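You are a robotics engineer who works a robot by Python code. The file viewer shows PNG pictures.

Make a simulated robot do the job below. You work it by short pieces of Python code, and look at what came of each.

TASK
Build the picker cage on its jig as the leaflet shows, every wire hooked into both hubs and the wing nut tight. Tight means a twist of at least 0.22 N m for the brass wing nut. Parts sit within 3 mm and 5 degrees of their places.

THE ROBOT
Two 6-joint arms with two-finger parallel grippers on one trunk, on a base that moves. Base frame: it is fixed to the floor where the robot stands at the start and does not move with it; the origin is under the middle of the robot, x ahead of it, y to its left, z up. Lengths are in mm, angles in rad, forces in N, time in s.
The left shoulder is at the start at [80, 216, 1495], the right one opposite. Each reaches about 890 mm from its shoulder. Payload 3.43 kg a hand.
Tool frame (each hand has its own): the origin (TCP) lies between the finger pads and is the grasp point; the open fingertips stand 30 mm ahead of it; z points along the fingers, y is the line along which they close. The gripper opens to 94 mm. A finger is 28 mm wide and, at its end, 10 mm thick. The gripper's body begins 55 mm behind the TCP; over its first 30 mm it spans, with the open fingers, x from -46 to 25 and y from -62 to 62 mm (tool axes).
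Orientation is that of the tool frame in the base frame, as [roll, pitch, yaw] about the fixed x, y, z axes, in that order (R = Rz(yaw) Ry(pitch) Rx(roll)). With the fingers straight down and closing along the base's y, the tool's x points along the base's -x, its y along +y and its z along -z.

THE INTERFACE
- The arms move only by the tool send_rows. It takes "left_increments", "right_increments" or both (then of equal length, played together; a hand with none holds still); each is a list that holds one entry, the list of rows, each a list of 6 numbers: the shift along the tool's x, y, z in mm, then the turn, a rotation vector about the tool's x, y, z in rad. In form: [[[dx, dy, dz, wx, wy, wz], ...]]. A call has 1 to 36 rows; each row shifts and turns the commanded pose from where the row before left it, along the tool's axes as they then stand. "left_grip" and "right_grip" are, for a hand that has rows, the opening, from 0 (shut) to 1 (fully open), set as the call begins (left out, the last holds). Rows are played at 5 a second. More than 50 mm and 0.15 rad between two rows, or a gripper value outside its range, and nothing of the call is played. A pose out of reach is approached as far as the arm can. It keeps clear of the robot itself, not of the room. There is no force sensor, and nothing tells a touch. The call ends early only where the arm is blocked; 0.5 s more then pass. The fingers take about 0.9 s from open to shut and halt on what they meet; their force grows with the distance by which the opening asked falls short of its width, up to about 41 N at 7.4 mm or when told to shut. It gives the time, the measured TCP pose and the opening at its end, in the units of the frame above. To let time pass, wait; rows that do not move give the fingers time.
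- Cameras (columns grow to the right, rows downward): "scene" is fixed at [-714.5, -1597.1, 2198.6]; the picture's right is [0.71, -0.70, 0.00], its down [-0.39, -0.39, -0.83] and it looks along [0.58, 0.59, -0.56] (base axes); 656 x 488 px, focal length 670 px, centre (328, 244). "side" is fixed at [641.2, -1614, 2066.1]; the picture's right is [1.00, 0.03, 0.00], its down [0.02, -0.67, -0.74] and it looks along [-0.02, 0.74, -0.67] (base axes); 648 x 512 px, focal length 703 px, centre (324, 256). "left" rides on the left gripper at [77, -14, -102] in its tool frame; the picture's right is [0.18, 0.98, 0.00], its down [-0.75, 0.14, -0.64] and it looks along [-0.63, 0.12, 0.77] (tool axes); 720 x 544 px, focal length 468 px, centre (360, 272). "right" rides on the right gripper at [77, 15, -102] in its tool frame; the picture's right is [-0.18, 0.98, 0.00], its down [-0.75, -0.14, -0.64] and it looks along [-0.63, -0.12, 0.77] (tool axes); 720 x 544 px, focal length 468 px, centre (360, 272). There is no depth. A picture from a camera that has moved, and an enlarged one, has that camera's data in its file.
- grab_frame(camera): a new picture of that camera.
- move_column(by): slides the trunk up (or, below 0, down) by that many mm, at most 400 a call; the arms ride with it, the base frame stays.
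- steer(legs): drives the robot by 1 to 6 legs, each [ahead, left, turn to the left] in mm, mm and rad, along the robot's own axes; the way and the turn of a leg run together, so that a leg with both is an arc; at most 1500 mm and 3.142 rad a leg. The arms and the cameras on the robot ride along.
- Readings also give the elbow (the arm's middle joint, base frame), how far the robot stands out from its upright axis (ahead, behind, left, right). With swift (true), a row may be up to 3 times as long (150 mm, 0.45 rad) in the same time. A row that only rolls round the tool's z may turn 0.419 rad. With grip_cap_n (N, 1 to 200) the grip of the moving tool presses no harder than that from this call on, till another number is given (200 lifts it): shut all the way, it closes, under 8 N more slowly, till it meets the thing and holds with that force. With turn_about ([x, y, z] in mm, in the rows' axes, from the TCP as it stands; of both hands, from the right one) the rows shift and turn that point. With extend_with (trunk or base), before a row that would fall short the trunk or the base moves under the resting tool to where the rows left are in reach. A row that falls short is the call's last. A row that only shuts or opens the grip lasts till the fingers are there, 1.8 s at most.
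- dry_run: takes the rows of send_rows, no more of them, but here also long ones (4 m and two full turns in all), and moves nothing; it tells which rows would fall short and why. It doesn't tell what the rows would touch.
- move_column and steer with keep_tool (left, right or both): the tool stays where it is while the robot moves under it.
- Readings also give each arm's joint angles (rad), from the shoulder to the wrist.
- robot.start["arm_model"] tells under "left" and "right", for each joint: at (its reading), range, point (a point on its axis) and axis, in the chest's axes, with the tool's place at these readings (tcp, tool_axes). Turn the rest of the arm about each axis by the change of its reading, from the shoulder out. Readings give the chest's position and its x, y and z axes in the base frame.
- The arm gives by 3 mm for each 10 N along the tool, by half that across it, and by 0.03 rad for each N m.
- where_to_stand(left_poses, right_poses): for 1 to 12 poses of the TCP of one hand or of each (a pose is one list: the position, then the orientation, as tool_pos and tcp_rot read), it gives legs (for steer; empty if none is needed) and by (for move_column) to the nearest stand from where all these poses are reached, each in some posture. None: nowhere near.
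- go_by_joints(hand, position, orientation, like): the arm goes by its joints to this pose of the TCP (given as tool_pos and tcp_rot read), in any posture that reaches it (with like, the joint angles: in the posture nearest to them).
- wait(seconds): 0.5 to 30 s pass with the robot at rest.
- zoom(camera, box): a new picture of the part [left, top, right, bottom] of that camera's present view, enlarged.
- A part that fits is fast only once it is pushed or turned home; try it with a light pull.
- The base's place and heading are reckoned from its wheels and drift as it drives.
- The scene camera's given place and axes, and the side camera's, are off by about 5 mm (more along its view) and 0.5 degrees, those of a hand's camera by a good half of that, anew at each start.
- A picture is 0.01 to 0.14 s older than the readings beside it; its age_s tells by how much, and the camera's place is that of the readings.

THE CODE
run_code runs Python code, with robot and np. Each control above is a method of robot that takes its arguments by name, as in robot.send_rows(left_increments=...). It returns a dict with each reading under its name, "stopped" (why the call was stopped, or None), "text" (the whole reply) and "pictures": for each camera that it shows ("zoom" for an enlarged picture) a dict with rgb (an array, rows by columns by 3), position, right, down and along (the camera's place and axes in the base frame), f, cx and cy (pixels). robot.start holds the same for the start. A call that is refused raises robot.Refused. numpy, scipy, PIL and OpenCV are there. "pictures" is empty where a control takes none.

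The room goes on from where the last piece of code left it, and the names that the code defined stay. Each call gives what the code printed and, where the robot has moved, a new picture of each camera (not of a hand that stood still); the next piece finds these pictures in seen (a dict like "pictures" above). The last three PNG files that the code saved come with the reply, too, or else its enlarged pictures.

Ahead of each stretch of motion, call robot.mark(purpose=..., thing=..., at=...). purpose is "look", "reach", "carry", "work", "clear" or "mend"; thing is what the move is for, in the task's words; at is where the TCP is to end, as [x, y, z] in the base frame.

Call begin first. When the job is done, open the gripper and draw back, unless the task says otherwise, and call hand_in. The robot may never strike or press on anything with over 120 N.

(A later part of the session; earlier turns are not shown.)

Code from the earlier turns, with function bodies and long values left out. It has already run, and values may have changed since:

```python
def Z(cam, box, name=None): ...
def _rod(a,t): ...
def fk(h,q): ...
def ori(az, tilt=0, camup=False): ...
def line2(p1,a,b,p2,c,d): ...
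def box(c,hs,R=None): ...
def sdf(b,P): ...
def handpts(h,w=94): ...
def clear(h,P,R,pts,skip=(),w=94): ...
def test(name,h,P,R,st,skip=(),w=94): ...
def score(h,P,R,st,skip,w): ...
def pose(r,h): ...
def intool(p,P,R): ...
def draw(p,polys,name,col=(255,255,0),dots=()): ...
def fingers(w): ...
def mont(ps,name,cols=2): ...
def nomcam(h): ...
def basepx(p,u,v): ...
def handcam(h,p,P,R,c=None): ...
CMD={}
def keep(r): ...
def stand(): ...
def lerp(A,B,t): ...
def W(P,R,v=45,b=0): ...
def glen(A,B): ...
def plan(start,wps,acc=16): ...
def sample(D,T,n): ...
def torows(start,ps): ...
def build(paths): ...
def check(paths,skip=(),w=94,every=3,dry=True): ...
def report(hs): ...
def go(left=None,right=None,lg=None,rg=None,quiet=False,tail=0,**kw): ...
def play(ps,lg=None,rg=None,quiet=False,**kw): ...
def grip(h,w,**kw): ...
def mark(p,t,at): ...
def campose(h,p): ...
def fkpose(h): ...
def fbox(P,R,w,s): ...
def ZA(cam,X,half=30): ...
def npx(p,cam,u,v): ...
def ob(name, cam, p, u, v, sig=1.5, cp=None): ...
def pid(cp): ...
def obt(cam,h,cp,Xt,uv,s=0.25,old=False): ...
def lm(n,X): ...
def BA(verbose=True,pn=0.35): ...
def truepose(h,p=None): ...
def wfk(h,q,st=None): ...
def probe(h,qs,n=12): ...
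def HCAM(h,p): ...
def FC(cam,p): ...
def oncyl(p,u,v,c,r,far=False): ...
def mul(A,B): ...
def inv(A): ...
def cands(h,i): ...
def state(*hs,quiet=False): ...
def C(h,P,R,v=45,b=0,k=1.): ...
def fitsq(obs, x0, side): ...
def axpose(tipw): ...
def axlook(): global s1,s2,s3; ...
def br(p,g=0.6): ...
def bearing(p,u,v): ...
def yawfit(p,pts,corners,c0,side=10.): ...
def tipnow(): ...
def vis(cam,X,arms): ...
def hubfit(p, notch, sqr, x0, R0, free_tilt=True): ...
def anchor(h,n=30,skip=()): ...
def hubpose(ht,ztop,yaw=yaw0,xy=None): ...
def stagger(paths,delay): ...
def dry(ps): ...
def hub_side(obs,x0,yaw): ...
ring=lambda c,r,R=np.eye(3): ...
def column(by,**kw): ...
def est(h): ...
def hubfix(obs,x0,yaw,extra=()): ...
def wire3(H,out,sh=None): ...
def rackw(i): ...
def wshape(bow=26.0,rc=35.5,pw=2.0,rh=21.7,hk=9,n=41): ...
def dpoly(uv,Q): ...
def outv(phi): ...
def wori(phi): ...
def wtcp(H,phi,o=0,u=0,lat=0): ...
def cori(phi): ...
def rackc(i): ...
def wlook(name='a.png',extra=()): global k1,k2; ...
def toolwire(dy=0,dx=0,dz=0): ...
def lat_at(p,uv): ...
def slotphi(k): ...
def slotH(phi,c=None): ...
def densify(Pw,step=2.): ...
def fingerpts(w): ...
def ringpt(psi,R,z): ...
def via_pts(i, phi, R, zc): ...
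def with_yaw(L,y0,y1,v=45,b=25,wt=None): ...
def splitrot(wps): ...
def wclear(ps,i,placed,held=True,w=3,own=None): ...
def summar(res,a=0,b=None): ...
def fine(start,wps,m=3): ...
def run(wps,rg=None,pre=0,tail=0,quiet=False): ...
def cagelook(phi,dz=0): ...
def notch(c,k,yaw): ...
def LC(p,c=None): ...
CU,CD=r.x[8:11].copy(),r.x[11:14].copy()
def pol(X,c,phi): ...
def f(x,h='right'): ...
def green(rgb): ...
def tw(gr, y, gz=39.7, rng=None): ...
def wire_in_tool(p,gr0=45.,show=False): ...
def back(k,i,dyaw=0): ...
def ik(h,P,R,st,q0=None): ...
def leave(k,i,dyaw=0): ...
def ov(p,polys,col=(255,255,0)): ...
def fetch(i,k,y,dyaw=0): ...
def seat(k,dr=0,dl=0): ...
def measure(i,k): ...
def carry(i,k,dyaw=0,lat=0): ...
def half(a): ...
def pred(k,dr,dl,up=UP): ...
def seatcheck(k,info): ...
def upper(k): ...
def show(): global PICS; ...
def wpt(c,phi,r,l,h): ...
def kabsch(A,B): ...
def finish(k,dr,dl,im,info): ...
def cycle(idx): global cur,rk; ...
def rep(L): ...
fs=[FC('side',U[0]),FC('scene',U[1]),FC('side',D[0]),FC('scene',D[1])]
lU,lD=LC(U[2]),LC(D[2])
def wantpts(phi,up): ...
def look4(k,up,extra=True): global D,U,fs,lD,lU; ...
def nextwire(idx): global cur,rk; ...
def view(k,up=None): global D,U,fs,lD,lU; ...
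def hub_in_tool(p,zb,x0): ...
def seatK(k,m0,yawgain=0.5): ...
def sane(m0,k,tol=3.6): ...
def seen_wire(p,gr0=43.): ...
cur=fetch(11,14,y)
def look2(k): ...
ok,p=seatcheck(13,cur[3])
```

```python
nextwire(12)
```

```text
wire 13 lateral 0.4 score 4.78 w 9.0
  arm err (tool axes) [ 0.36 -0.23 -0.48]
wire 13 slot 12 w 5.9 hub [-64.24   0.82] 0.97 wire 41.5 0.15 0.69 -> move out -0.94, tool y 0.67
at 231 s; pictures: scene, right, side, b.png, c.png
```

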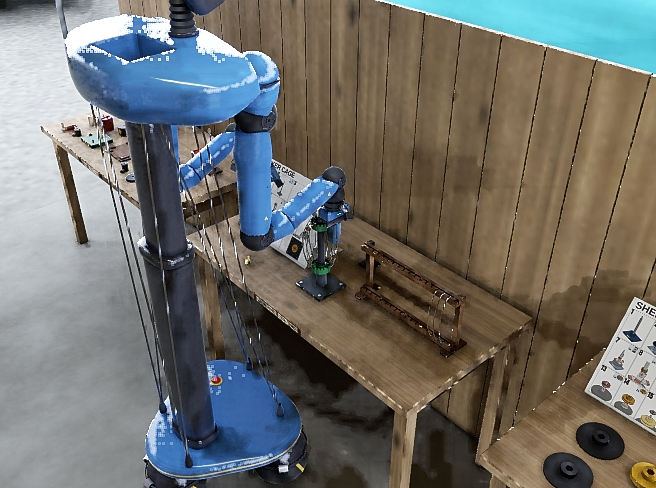

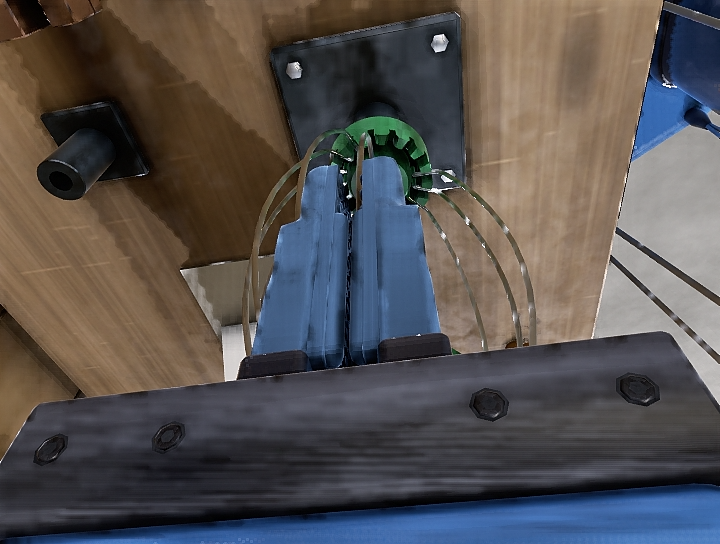

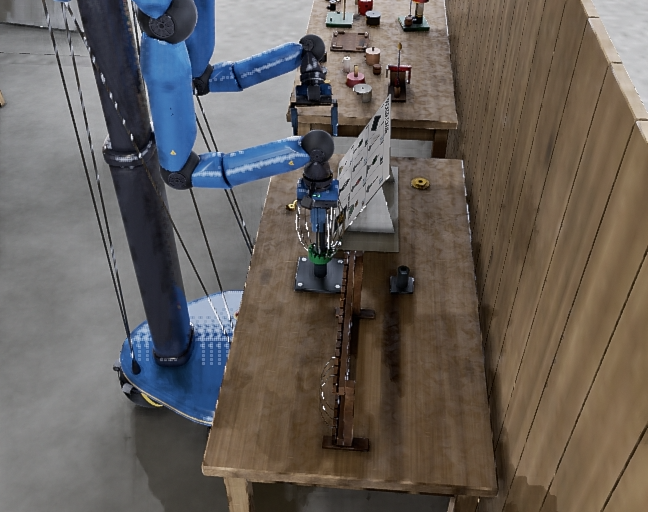

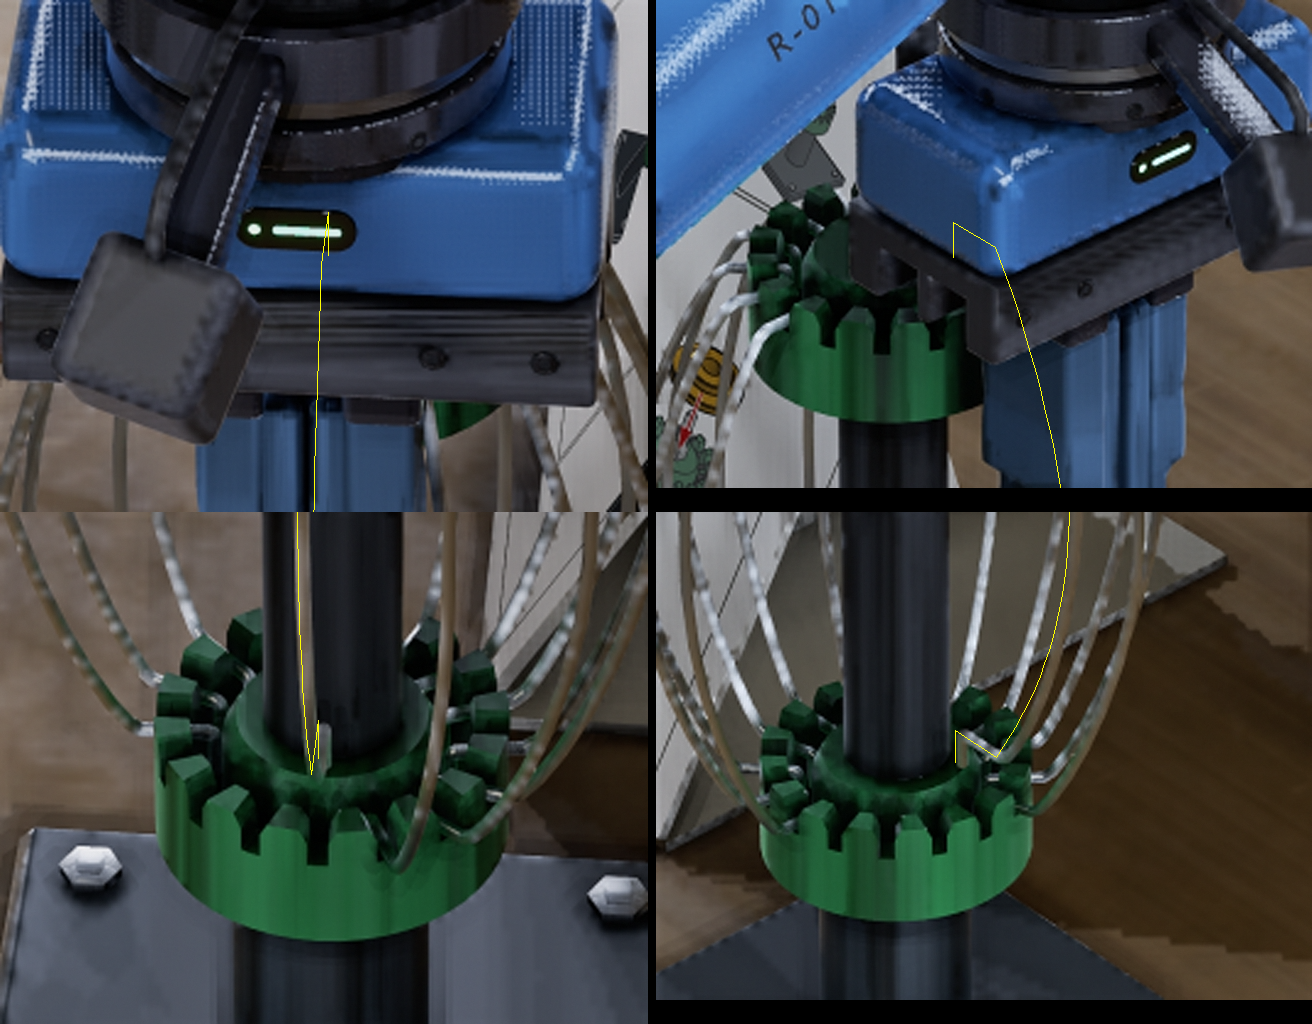

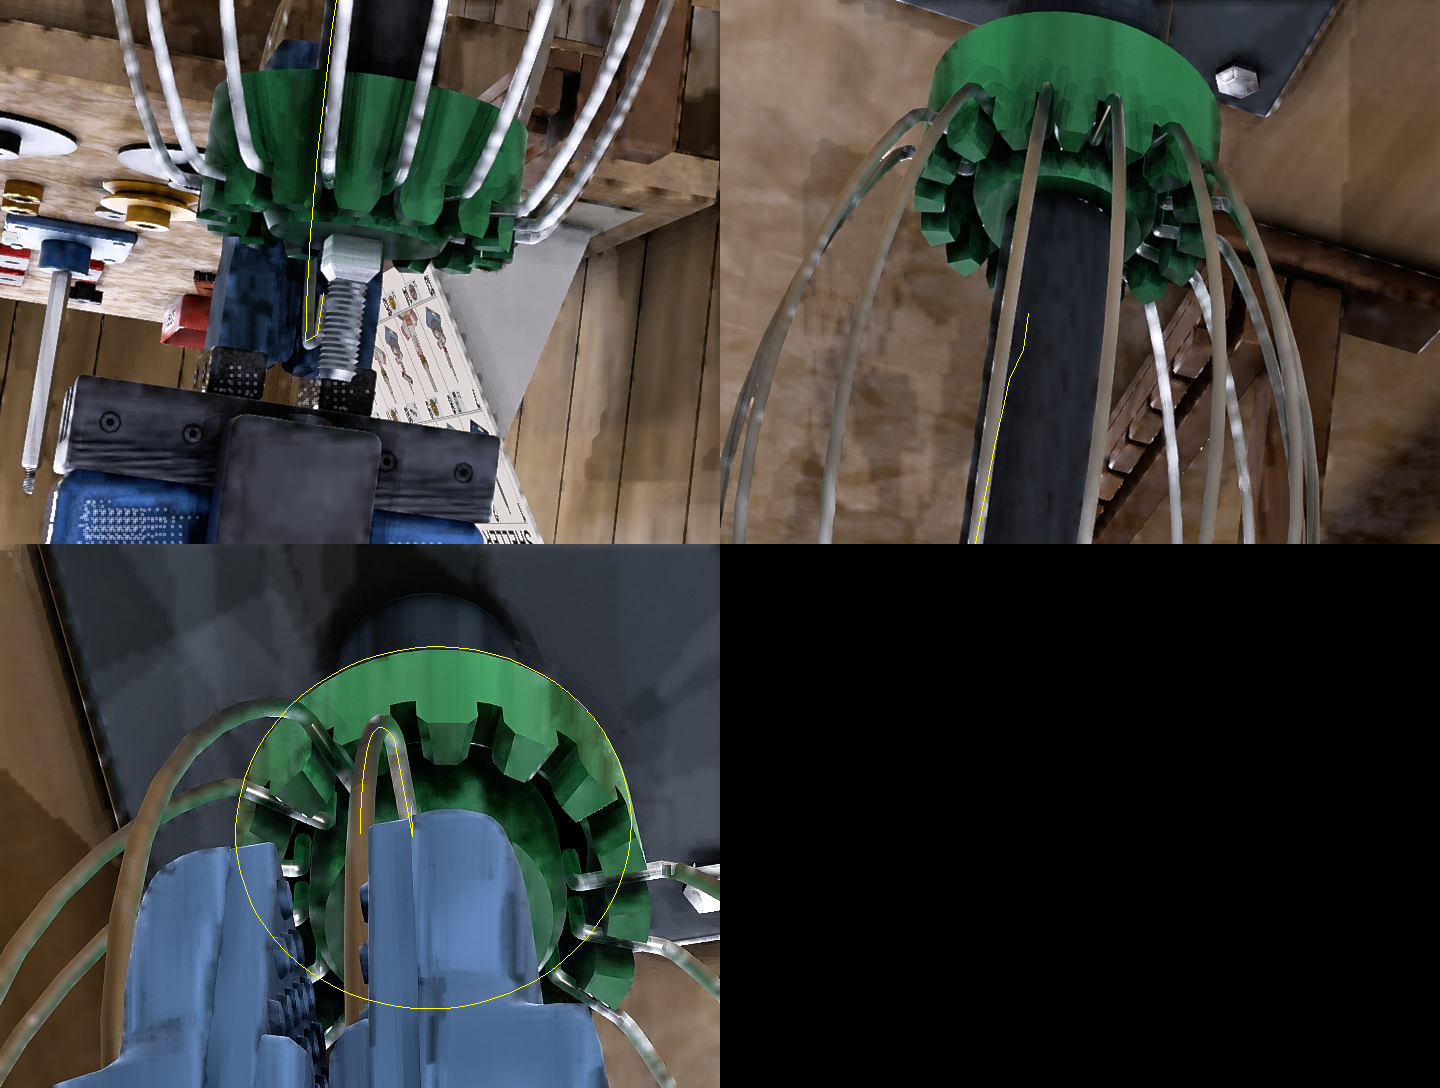

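```python
seat(12,-1.0,0.9);ok,p=seatcheck(12,cur[3]);print(ok);look2(12)
```

```text
seated; dz 1.1
  check hub [-62.9  -0. ] 0.99 wire 42.7 0.15 rel 1.6 -0.2
True
at 233 s; pictures: scene, right, side, a.png
```

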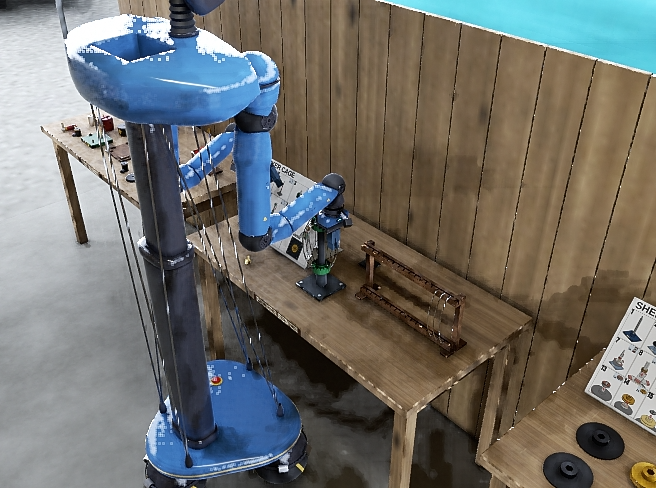

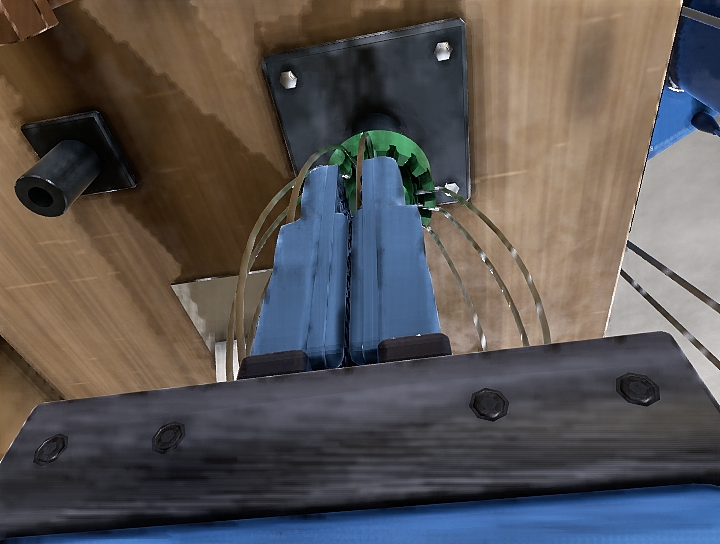

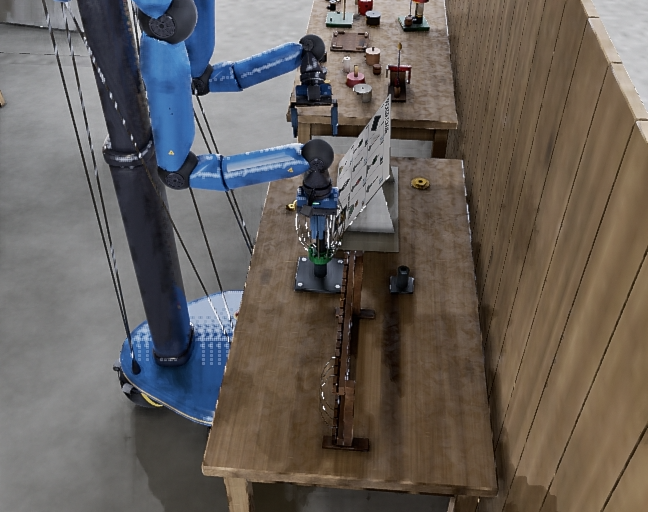

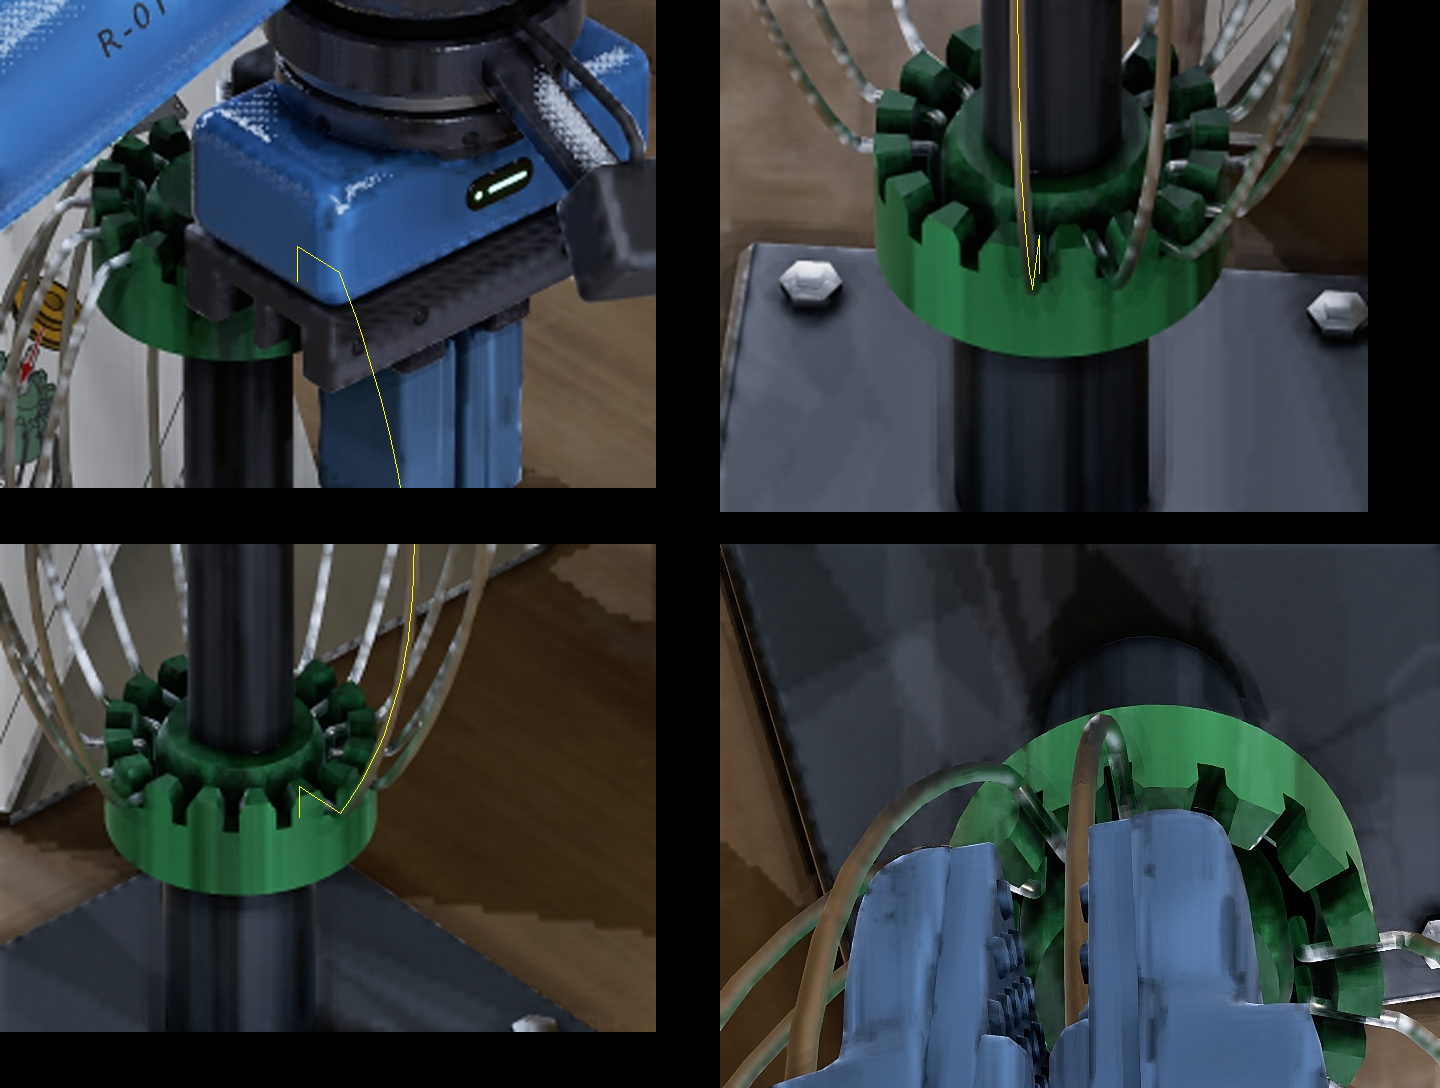

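```python
nextwire(13)
```

```text
wire 14 lateral 0.8 score 5.69 w 9.4
  arm err (tool axes) [ 1.79  0.15 -1.1 ]
wire 14 slot 11 w 5.9 hub [-62.06   0.82] 0.96 wire 41.5 -0.0 0.69 -> move out 1.24, tool y 0.82
at 242 s; pictures: scene, right, side, b.png, c.png
```

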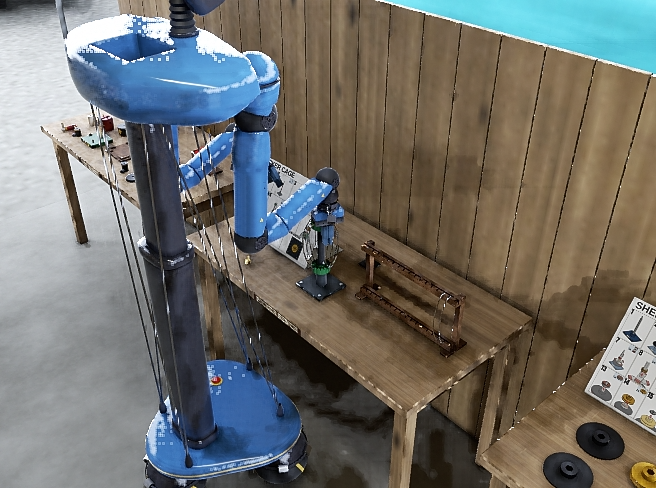

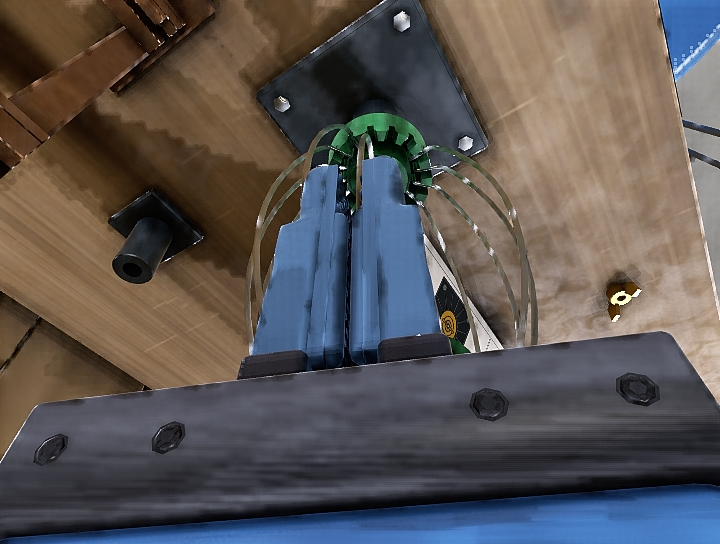

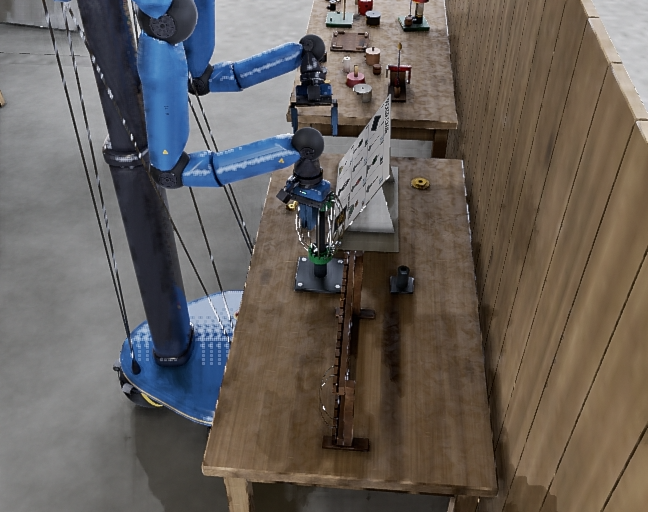

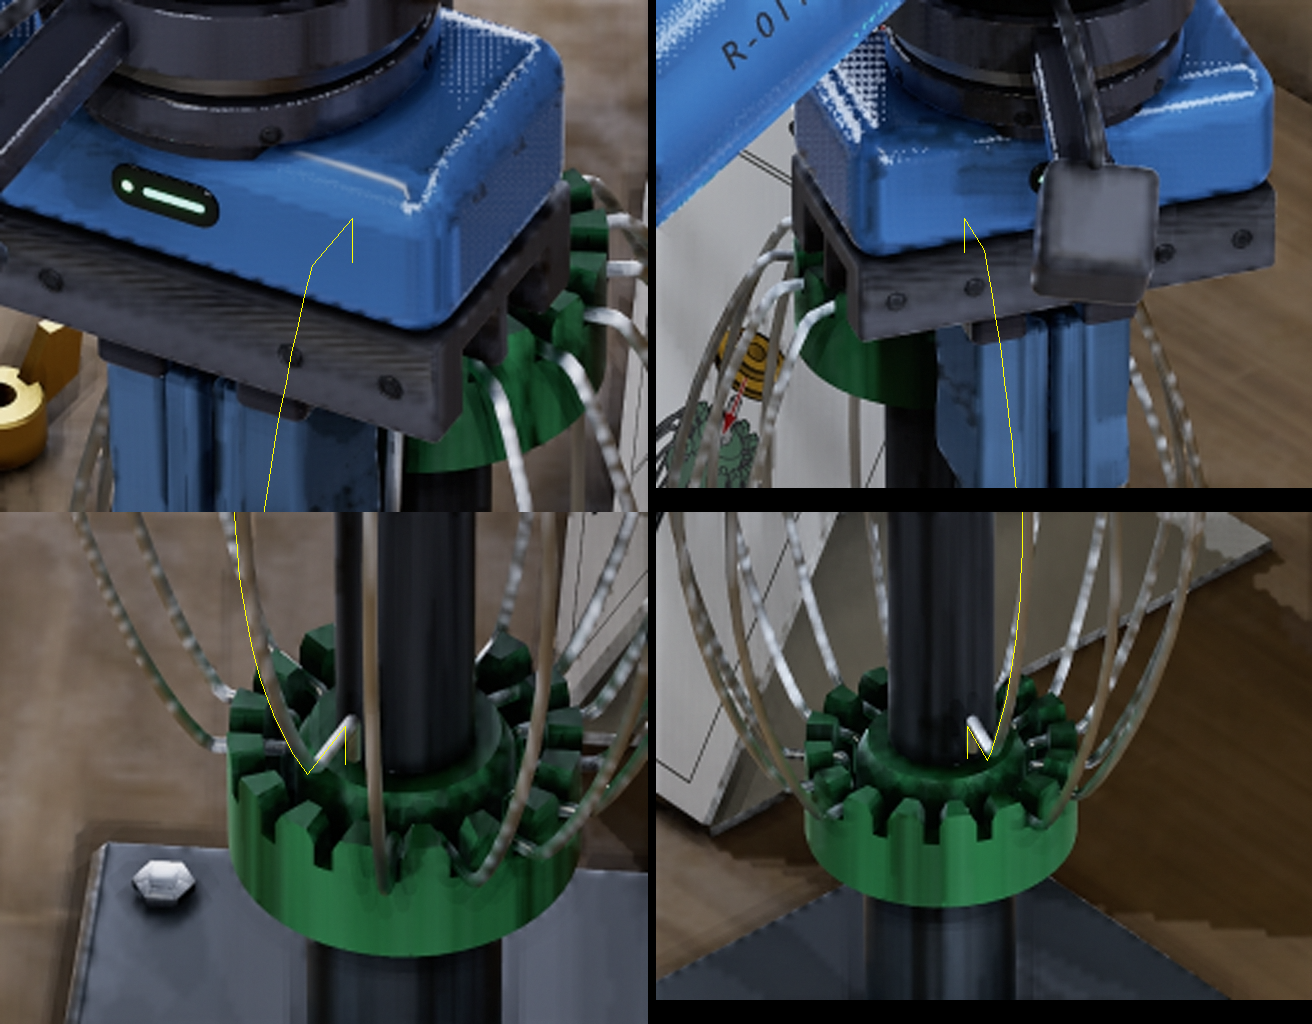

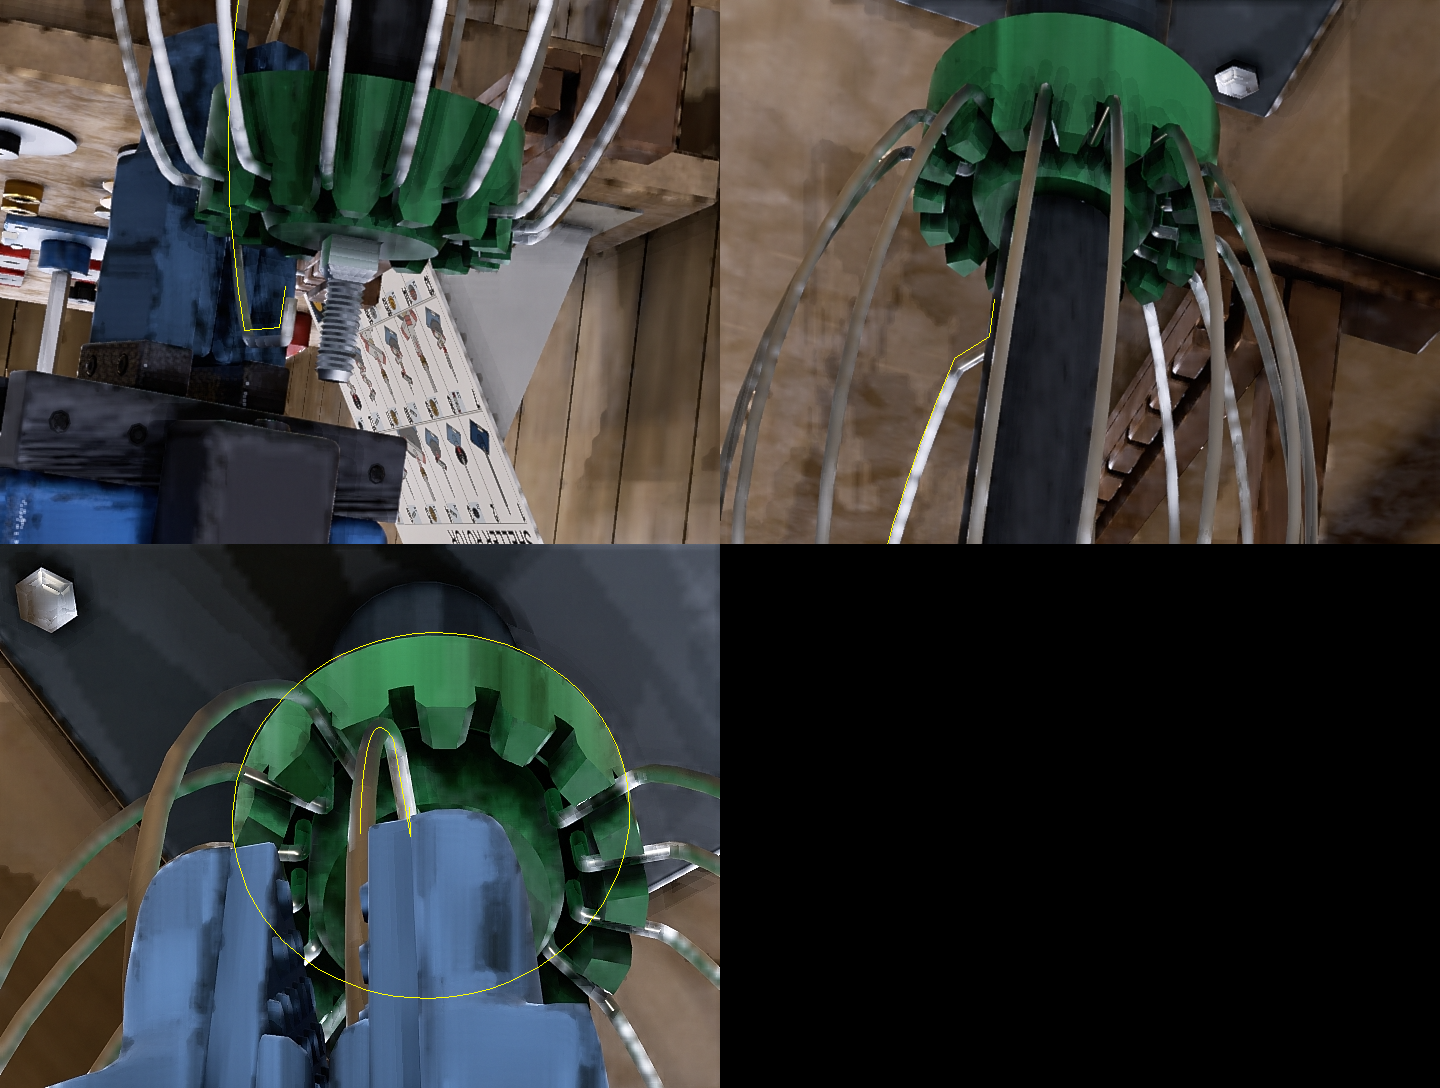

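```python
phi=slotphi(11);m=rep([('D hook corner',[(fs[2],354,209),(fs[3],317,208)],CD),('D outer',[(fs[2],316,254),(fs[3],335,239),(lD,238,369)],CD)])
def seat(k,dr=0,dl=0,down=24.8):
    phi=slotphi(k);P,R=CMD['right'];c=lambda v:0.8*v if abs(v)>0.5 else 0
    P=P+c(dr)*R[:,0]+c(dl)*R[:,1]
    run([W(P+[0,0,-4],R,4,1.5),W(P+[0,0,-down+5.8],R,5),W(P+[0,0,-down],R,3)],quiet=True);state('right',quiet=True);e=est('right');print('  seated; dz',round(e[0][2]-CMD['right'][0][2],1))
seat(11,1.3,1.0,26.3);ok,p=seatcheck(11,cur[3]);print(ok);look2(11)
```

```text
D hook corner [21.86  1.75 25.98] [0.07, 0.07]
D outer [35.83  1.4  26.45] [0.1, 0.11, 0.15]
  seated; dz 3.7
  check hub [-64.7  -0.5] 0.94 wire 45.1 -2.4 rel 2.2 1.9
False
at 244 s; pictures: scene, right, side, a.png
```

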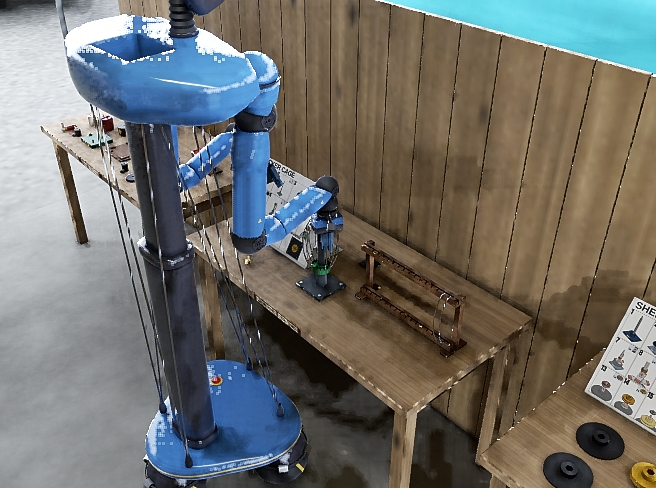

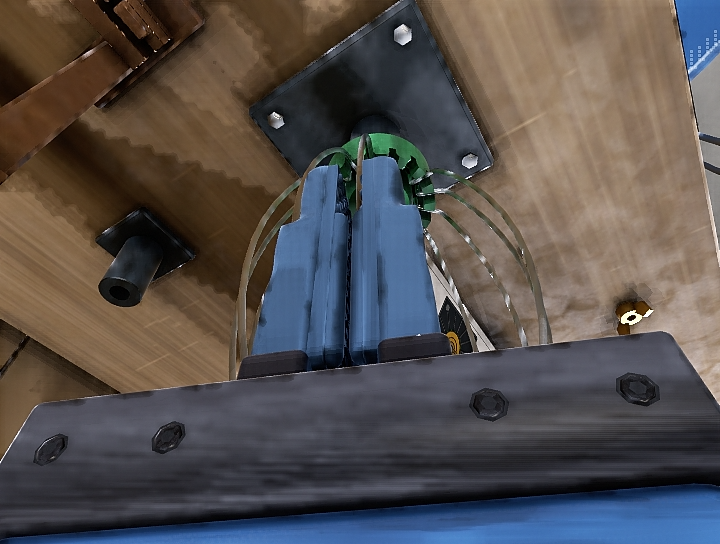

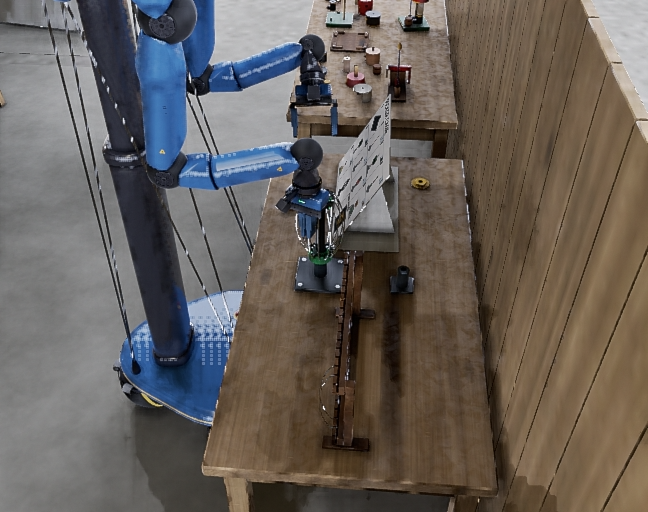

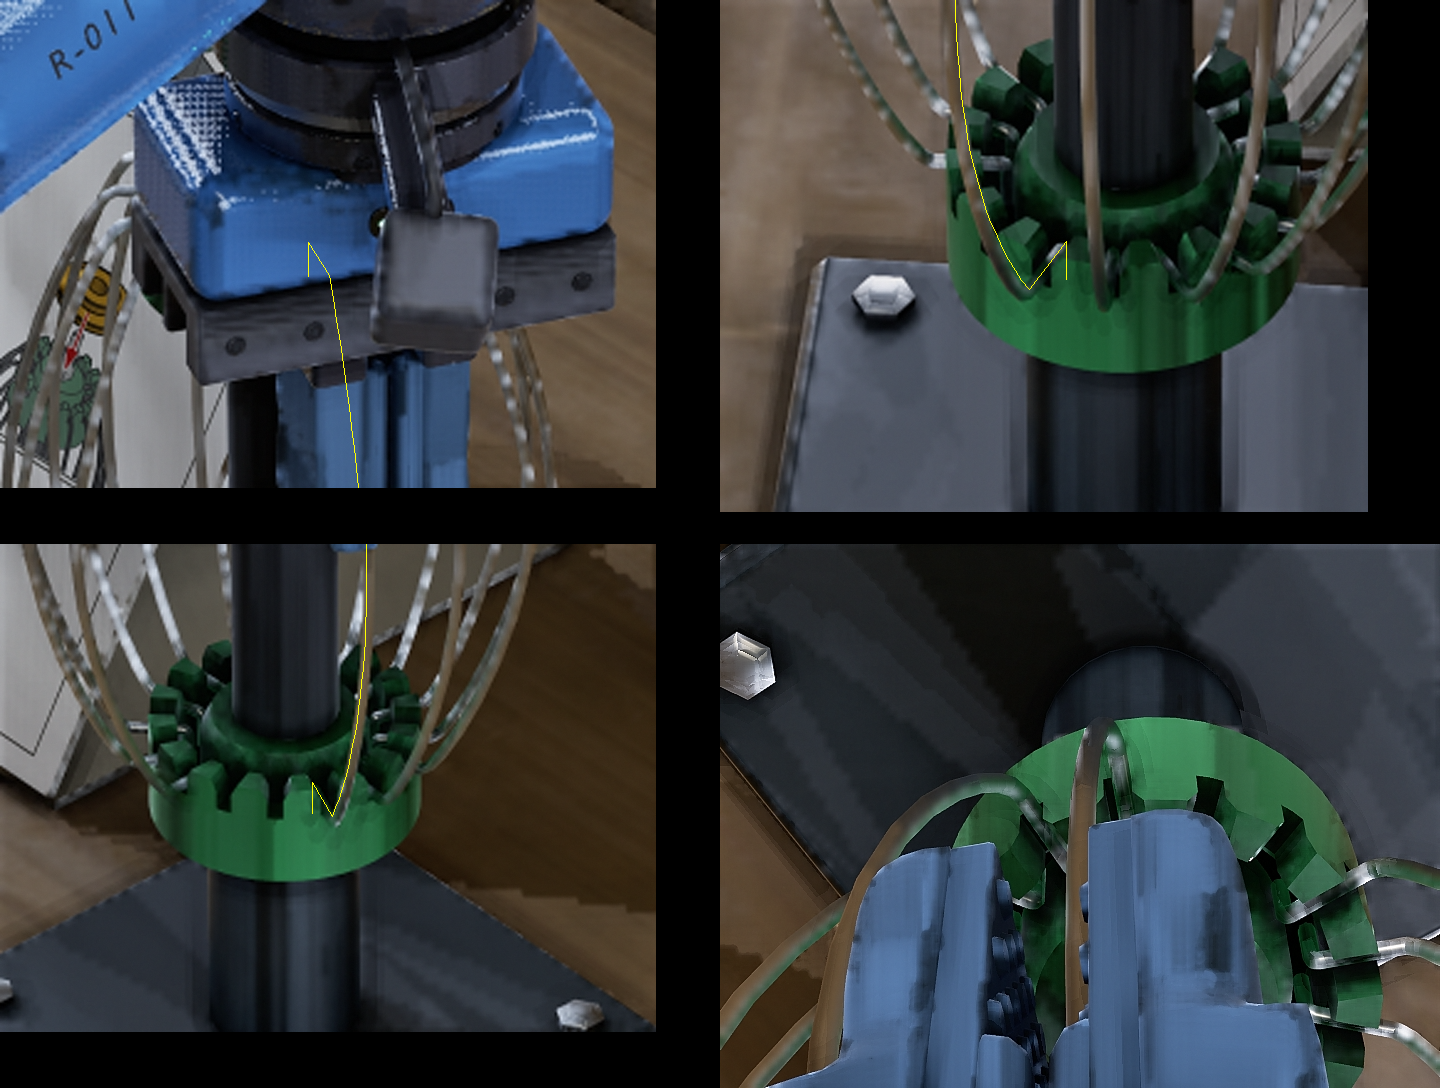

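```python
nextwire(14)
```

```text
wire 15 lateral -0.7 score 5.2 w 9.2
  arm err (tool axes) [0.23 0.12 0.8 ]
wire 15 slot 10 w 5.5 hub [-63.27   1.26] 0.93 wire 42.3 1.05 0.74 -> move out 0.83, tool y 0.21
at 253 s; pictures: scene, right, side, b.png, c.png
```

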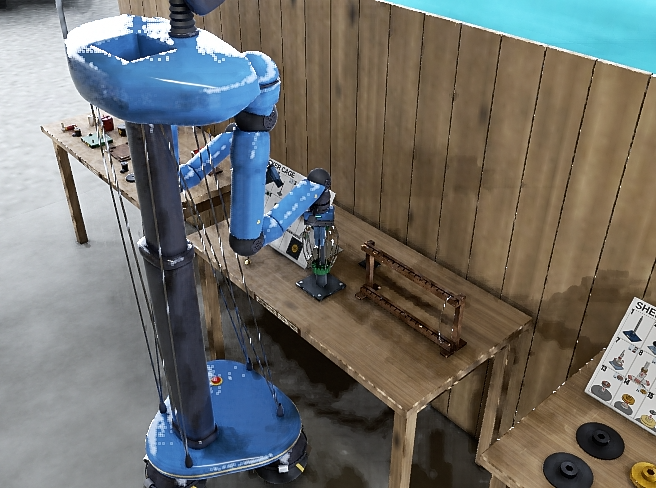

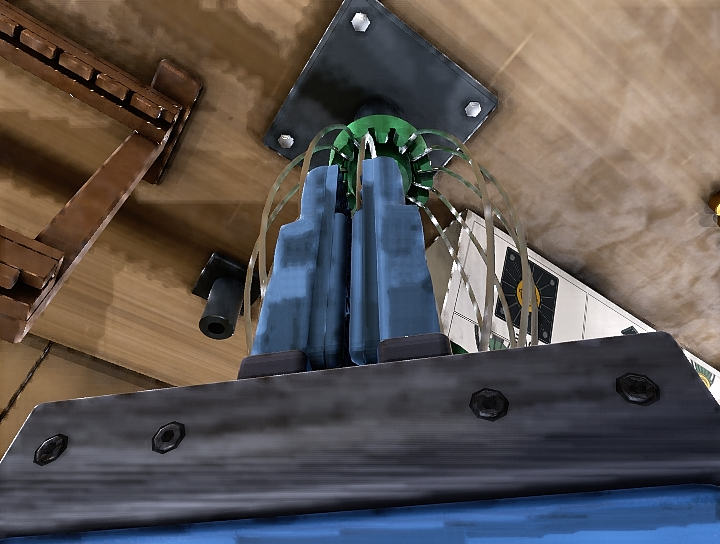

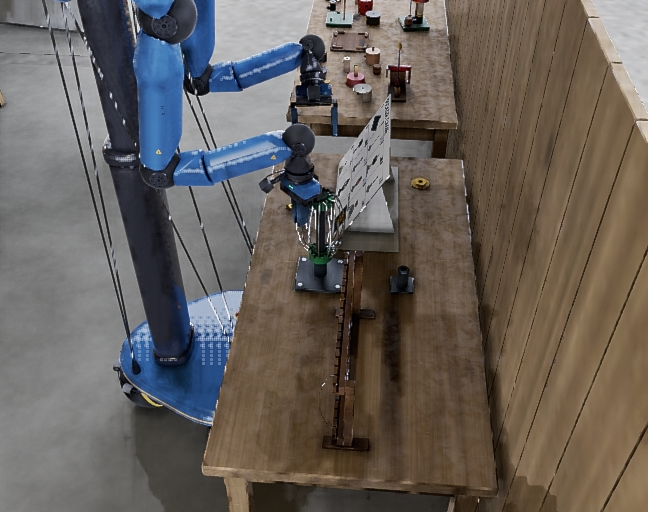

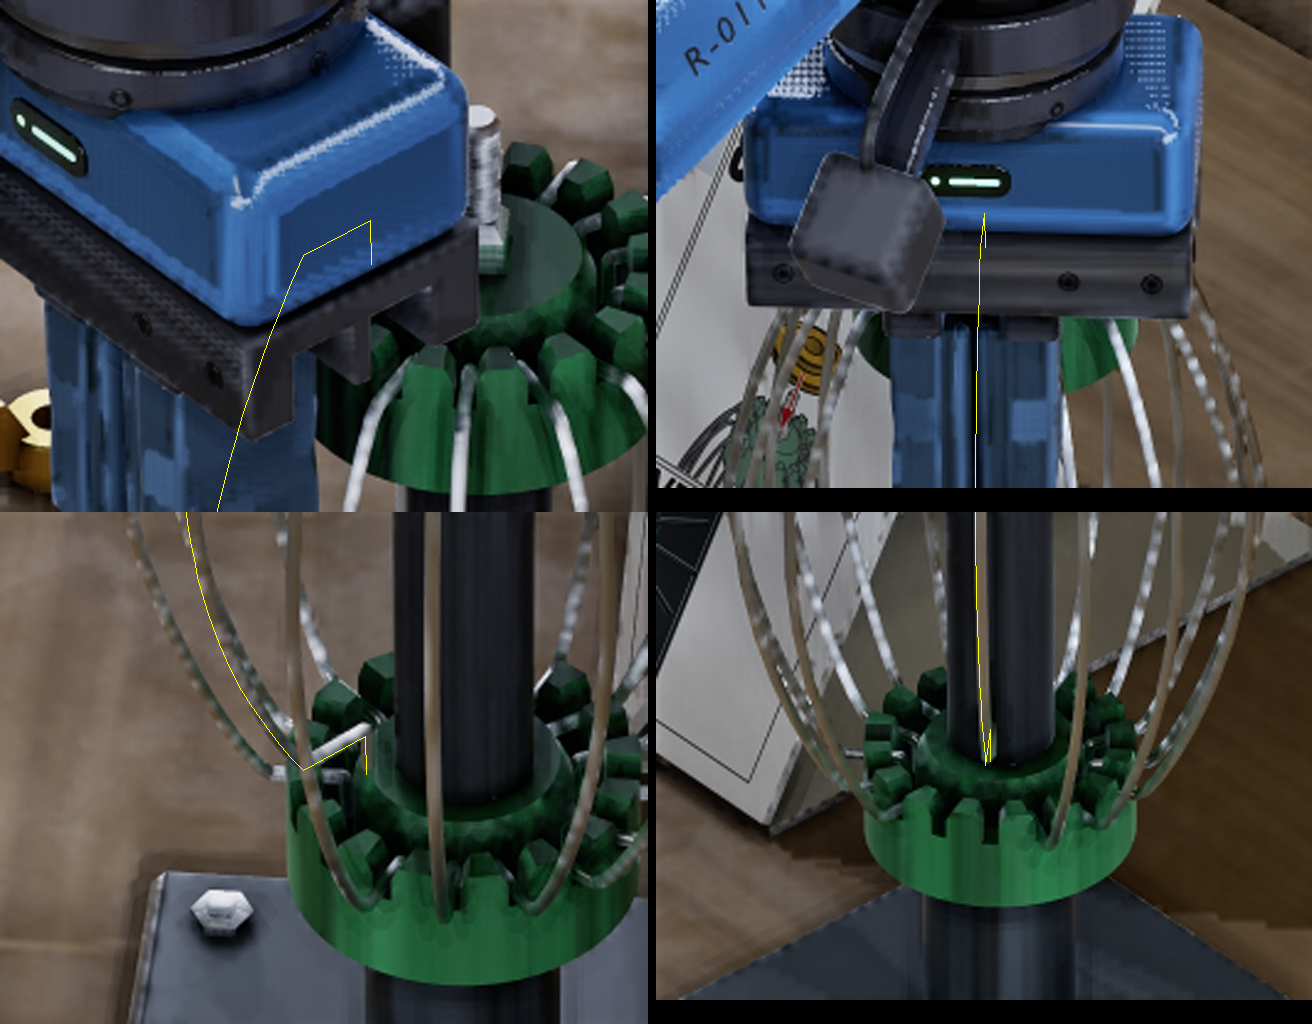

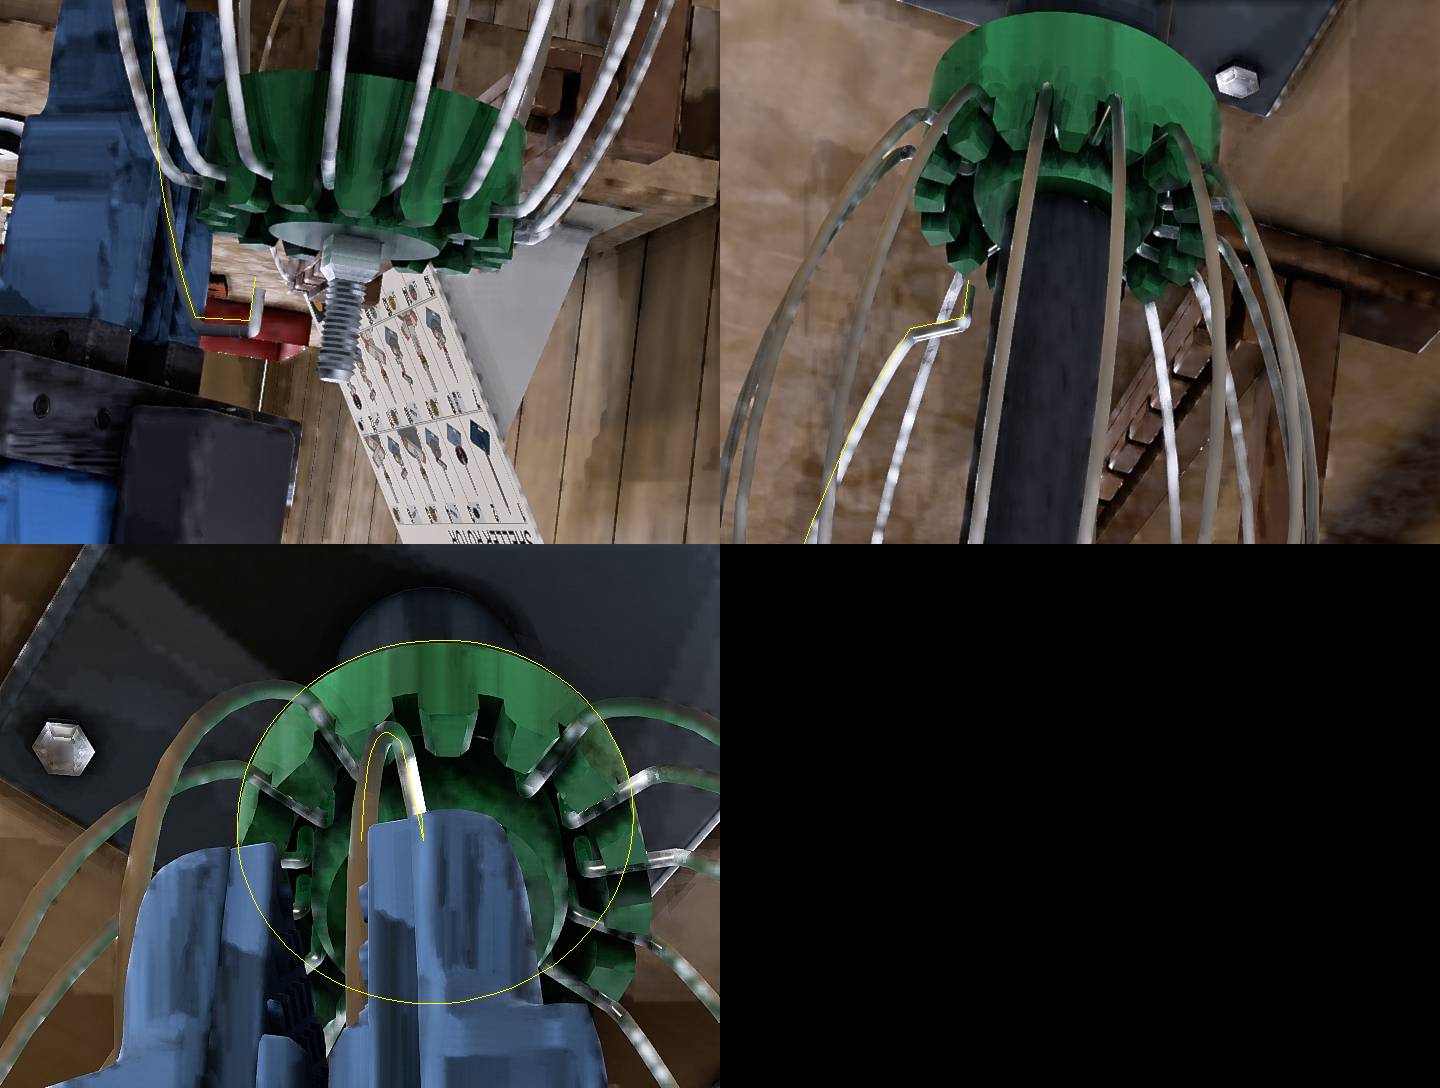

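```python
phi=slotphi(10);m=rep([('D hook corner',[(fs[2],368,214),(fs[3],336,210),(lD,246,324)],CD),('D outer',[(fs[2],309,247),(lD,192,338)],CD)])
seat(10,0.8,0.8,26.0);ok,p=seatcheck(10,cur[3]);print(ok);look2(10)
```

```text
D hook corner [21.2   0.37 26.03] [0.45, 0.45, 0.27]
D outer [35.35  0.32 26.63] [0.11, 0.11]
  seated; dz 3.4
  check hub [-65.5   0.2] 0.89 wire 44.5 -1.8 rel 0.8 2.0
False
at 255 s; pictures: scene, right, side, a.png
```

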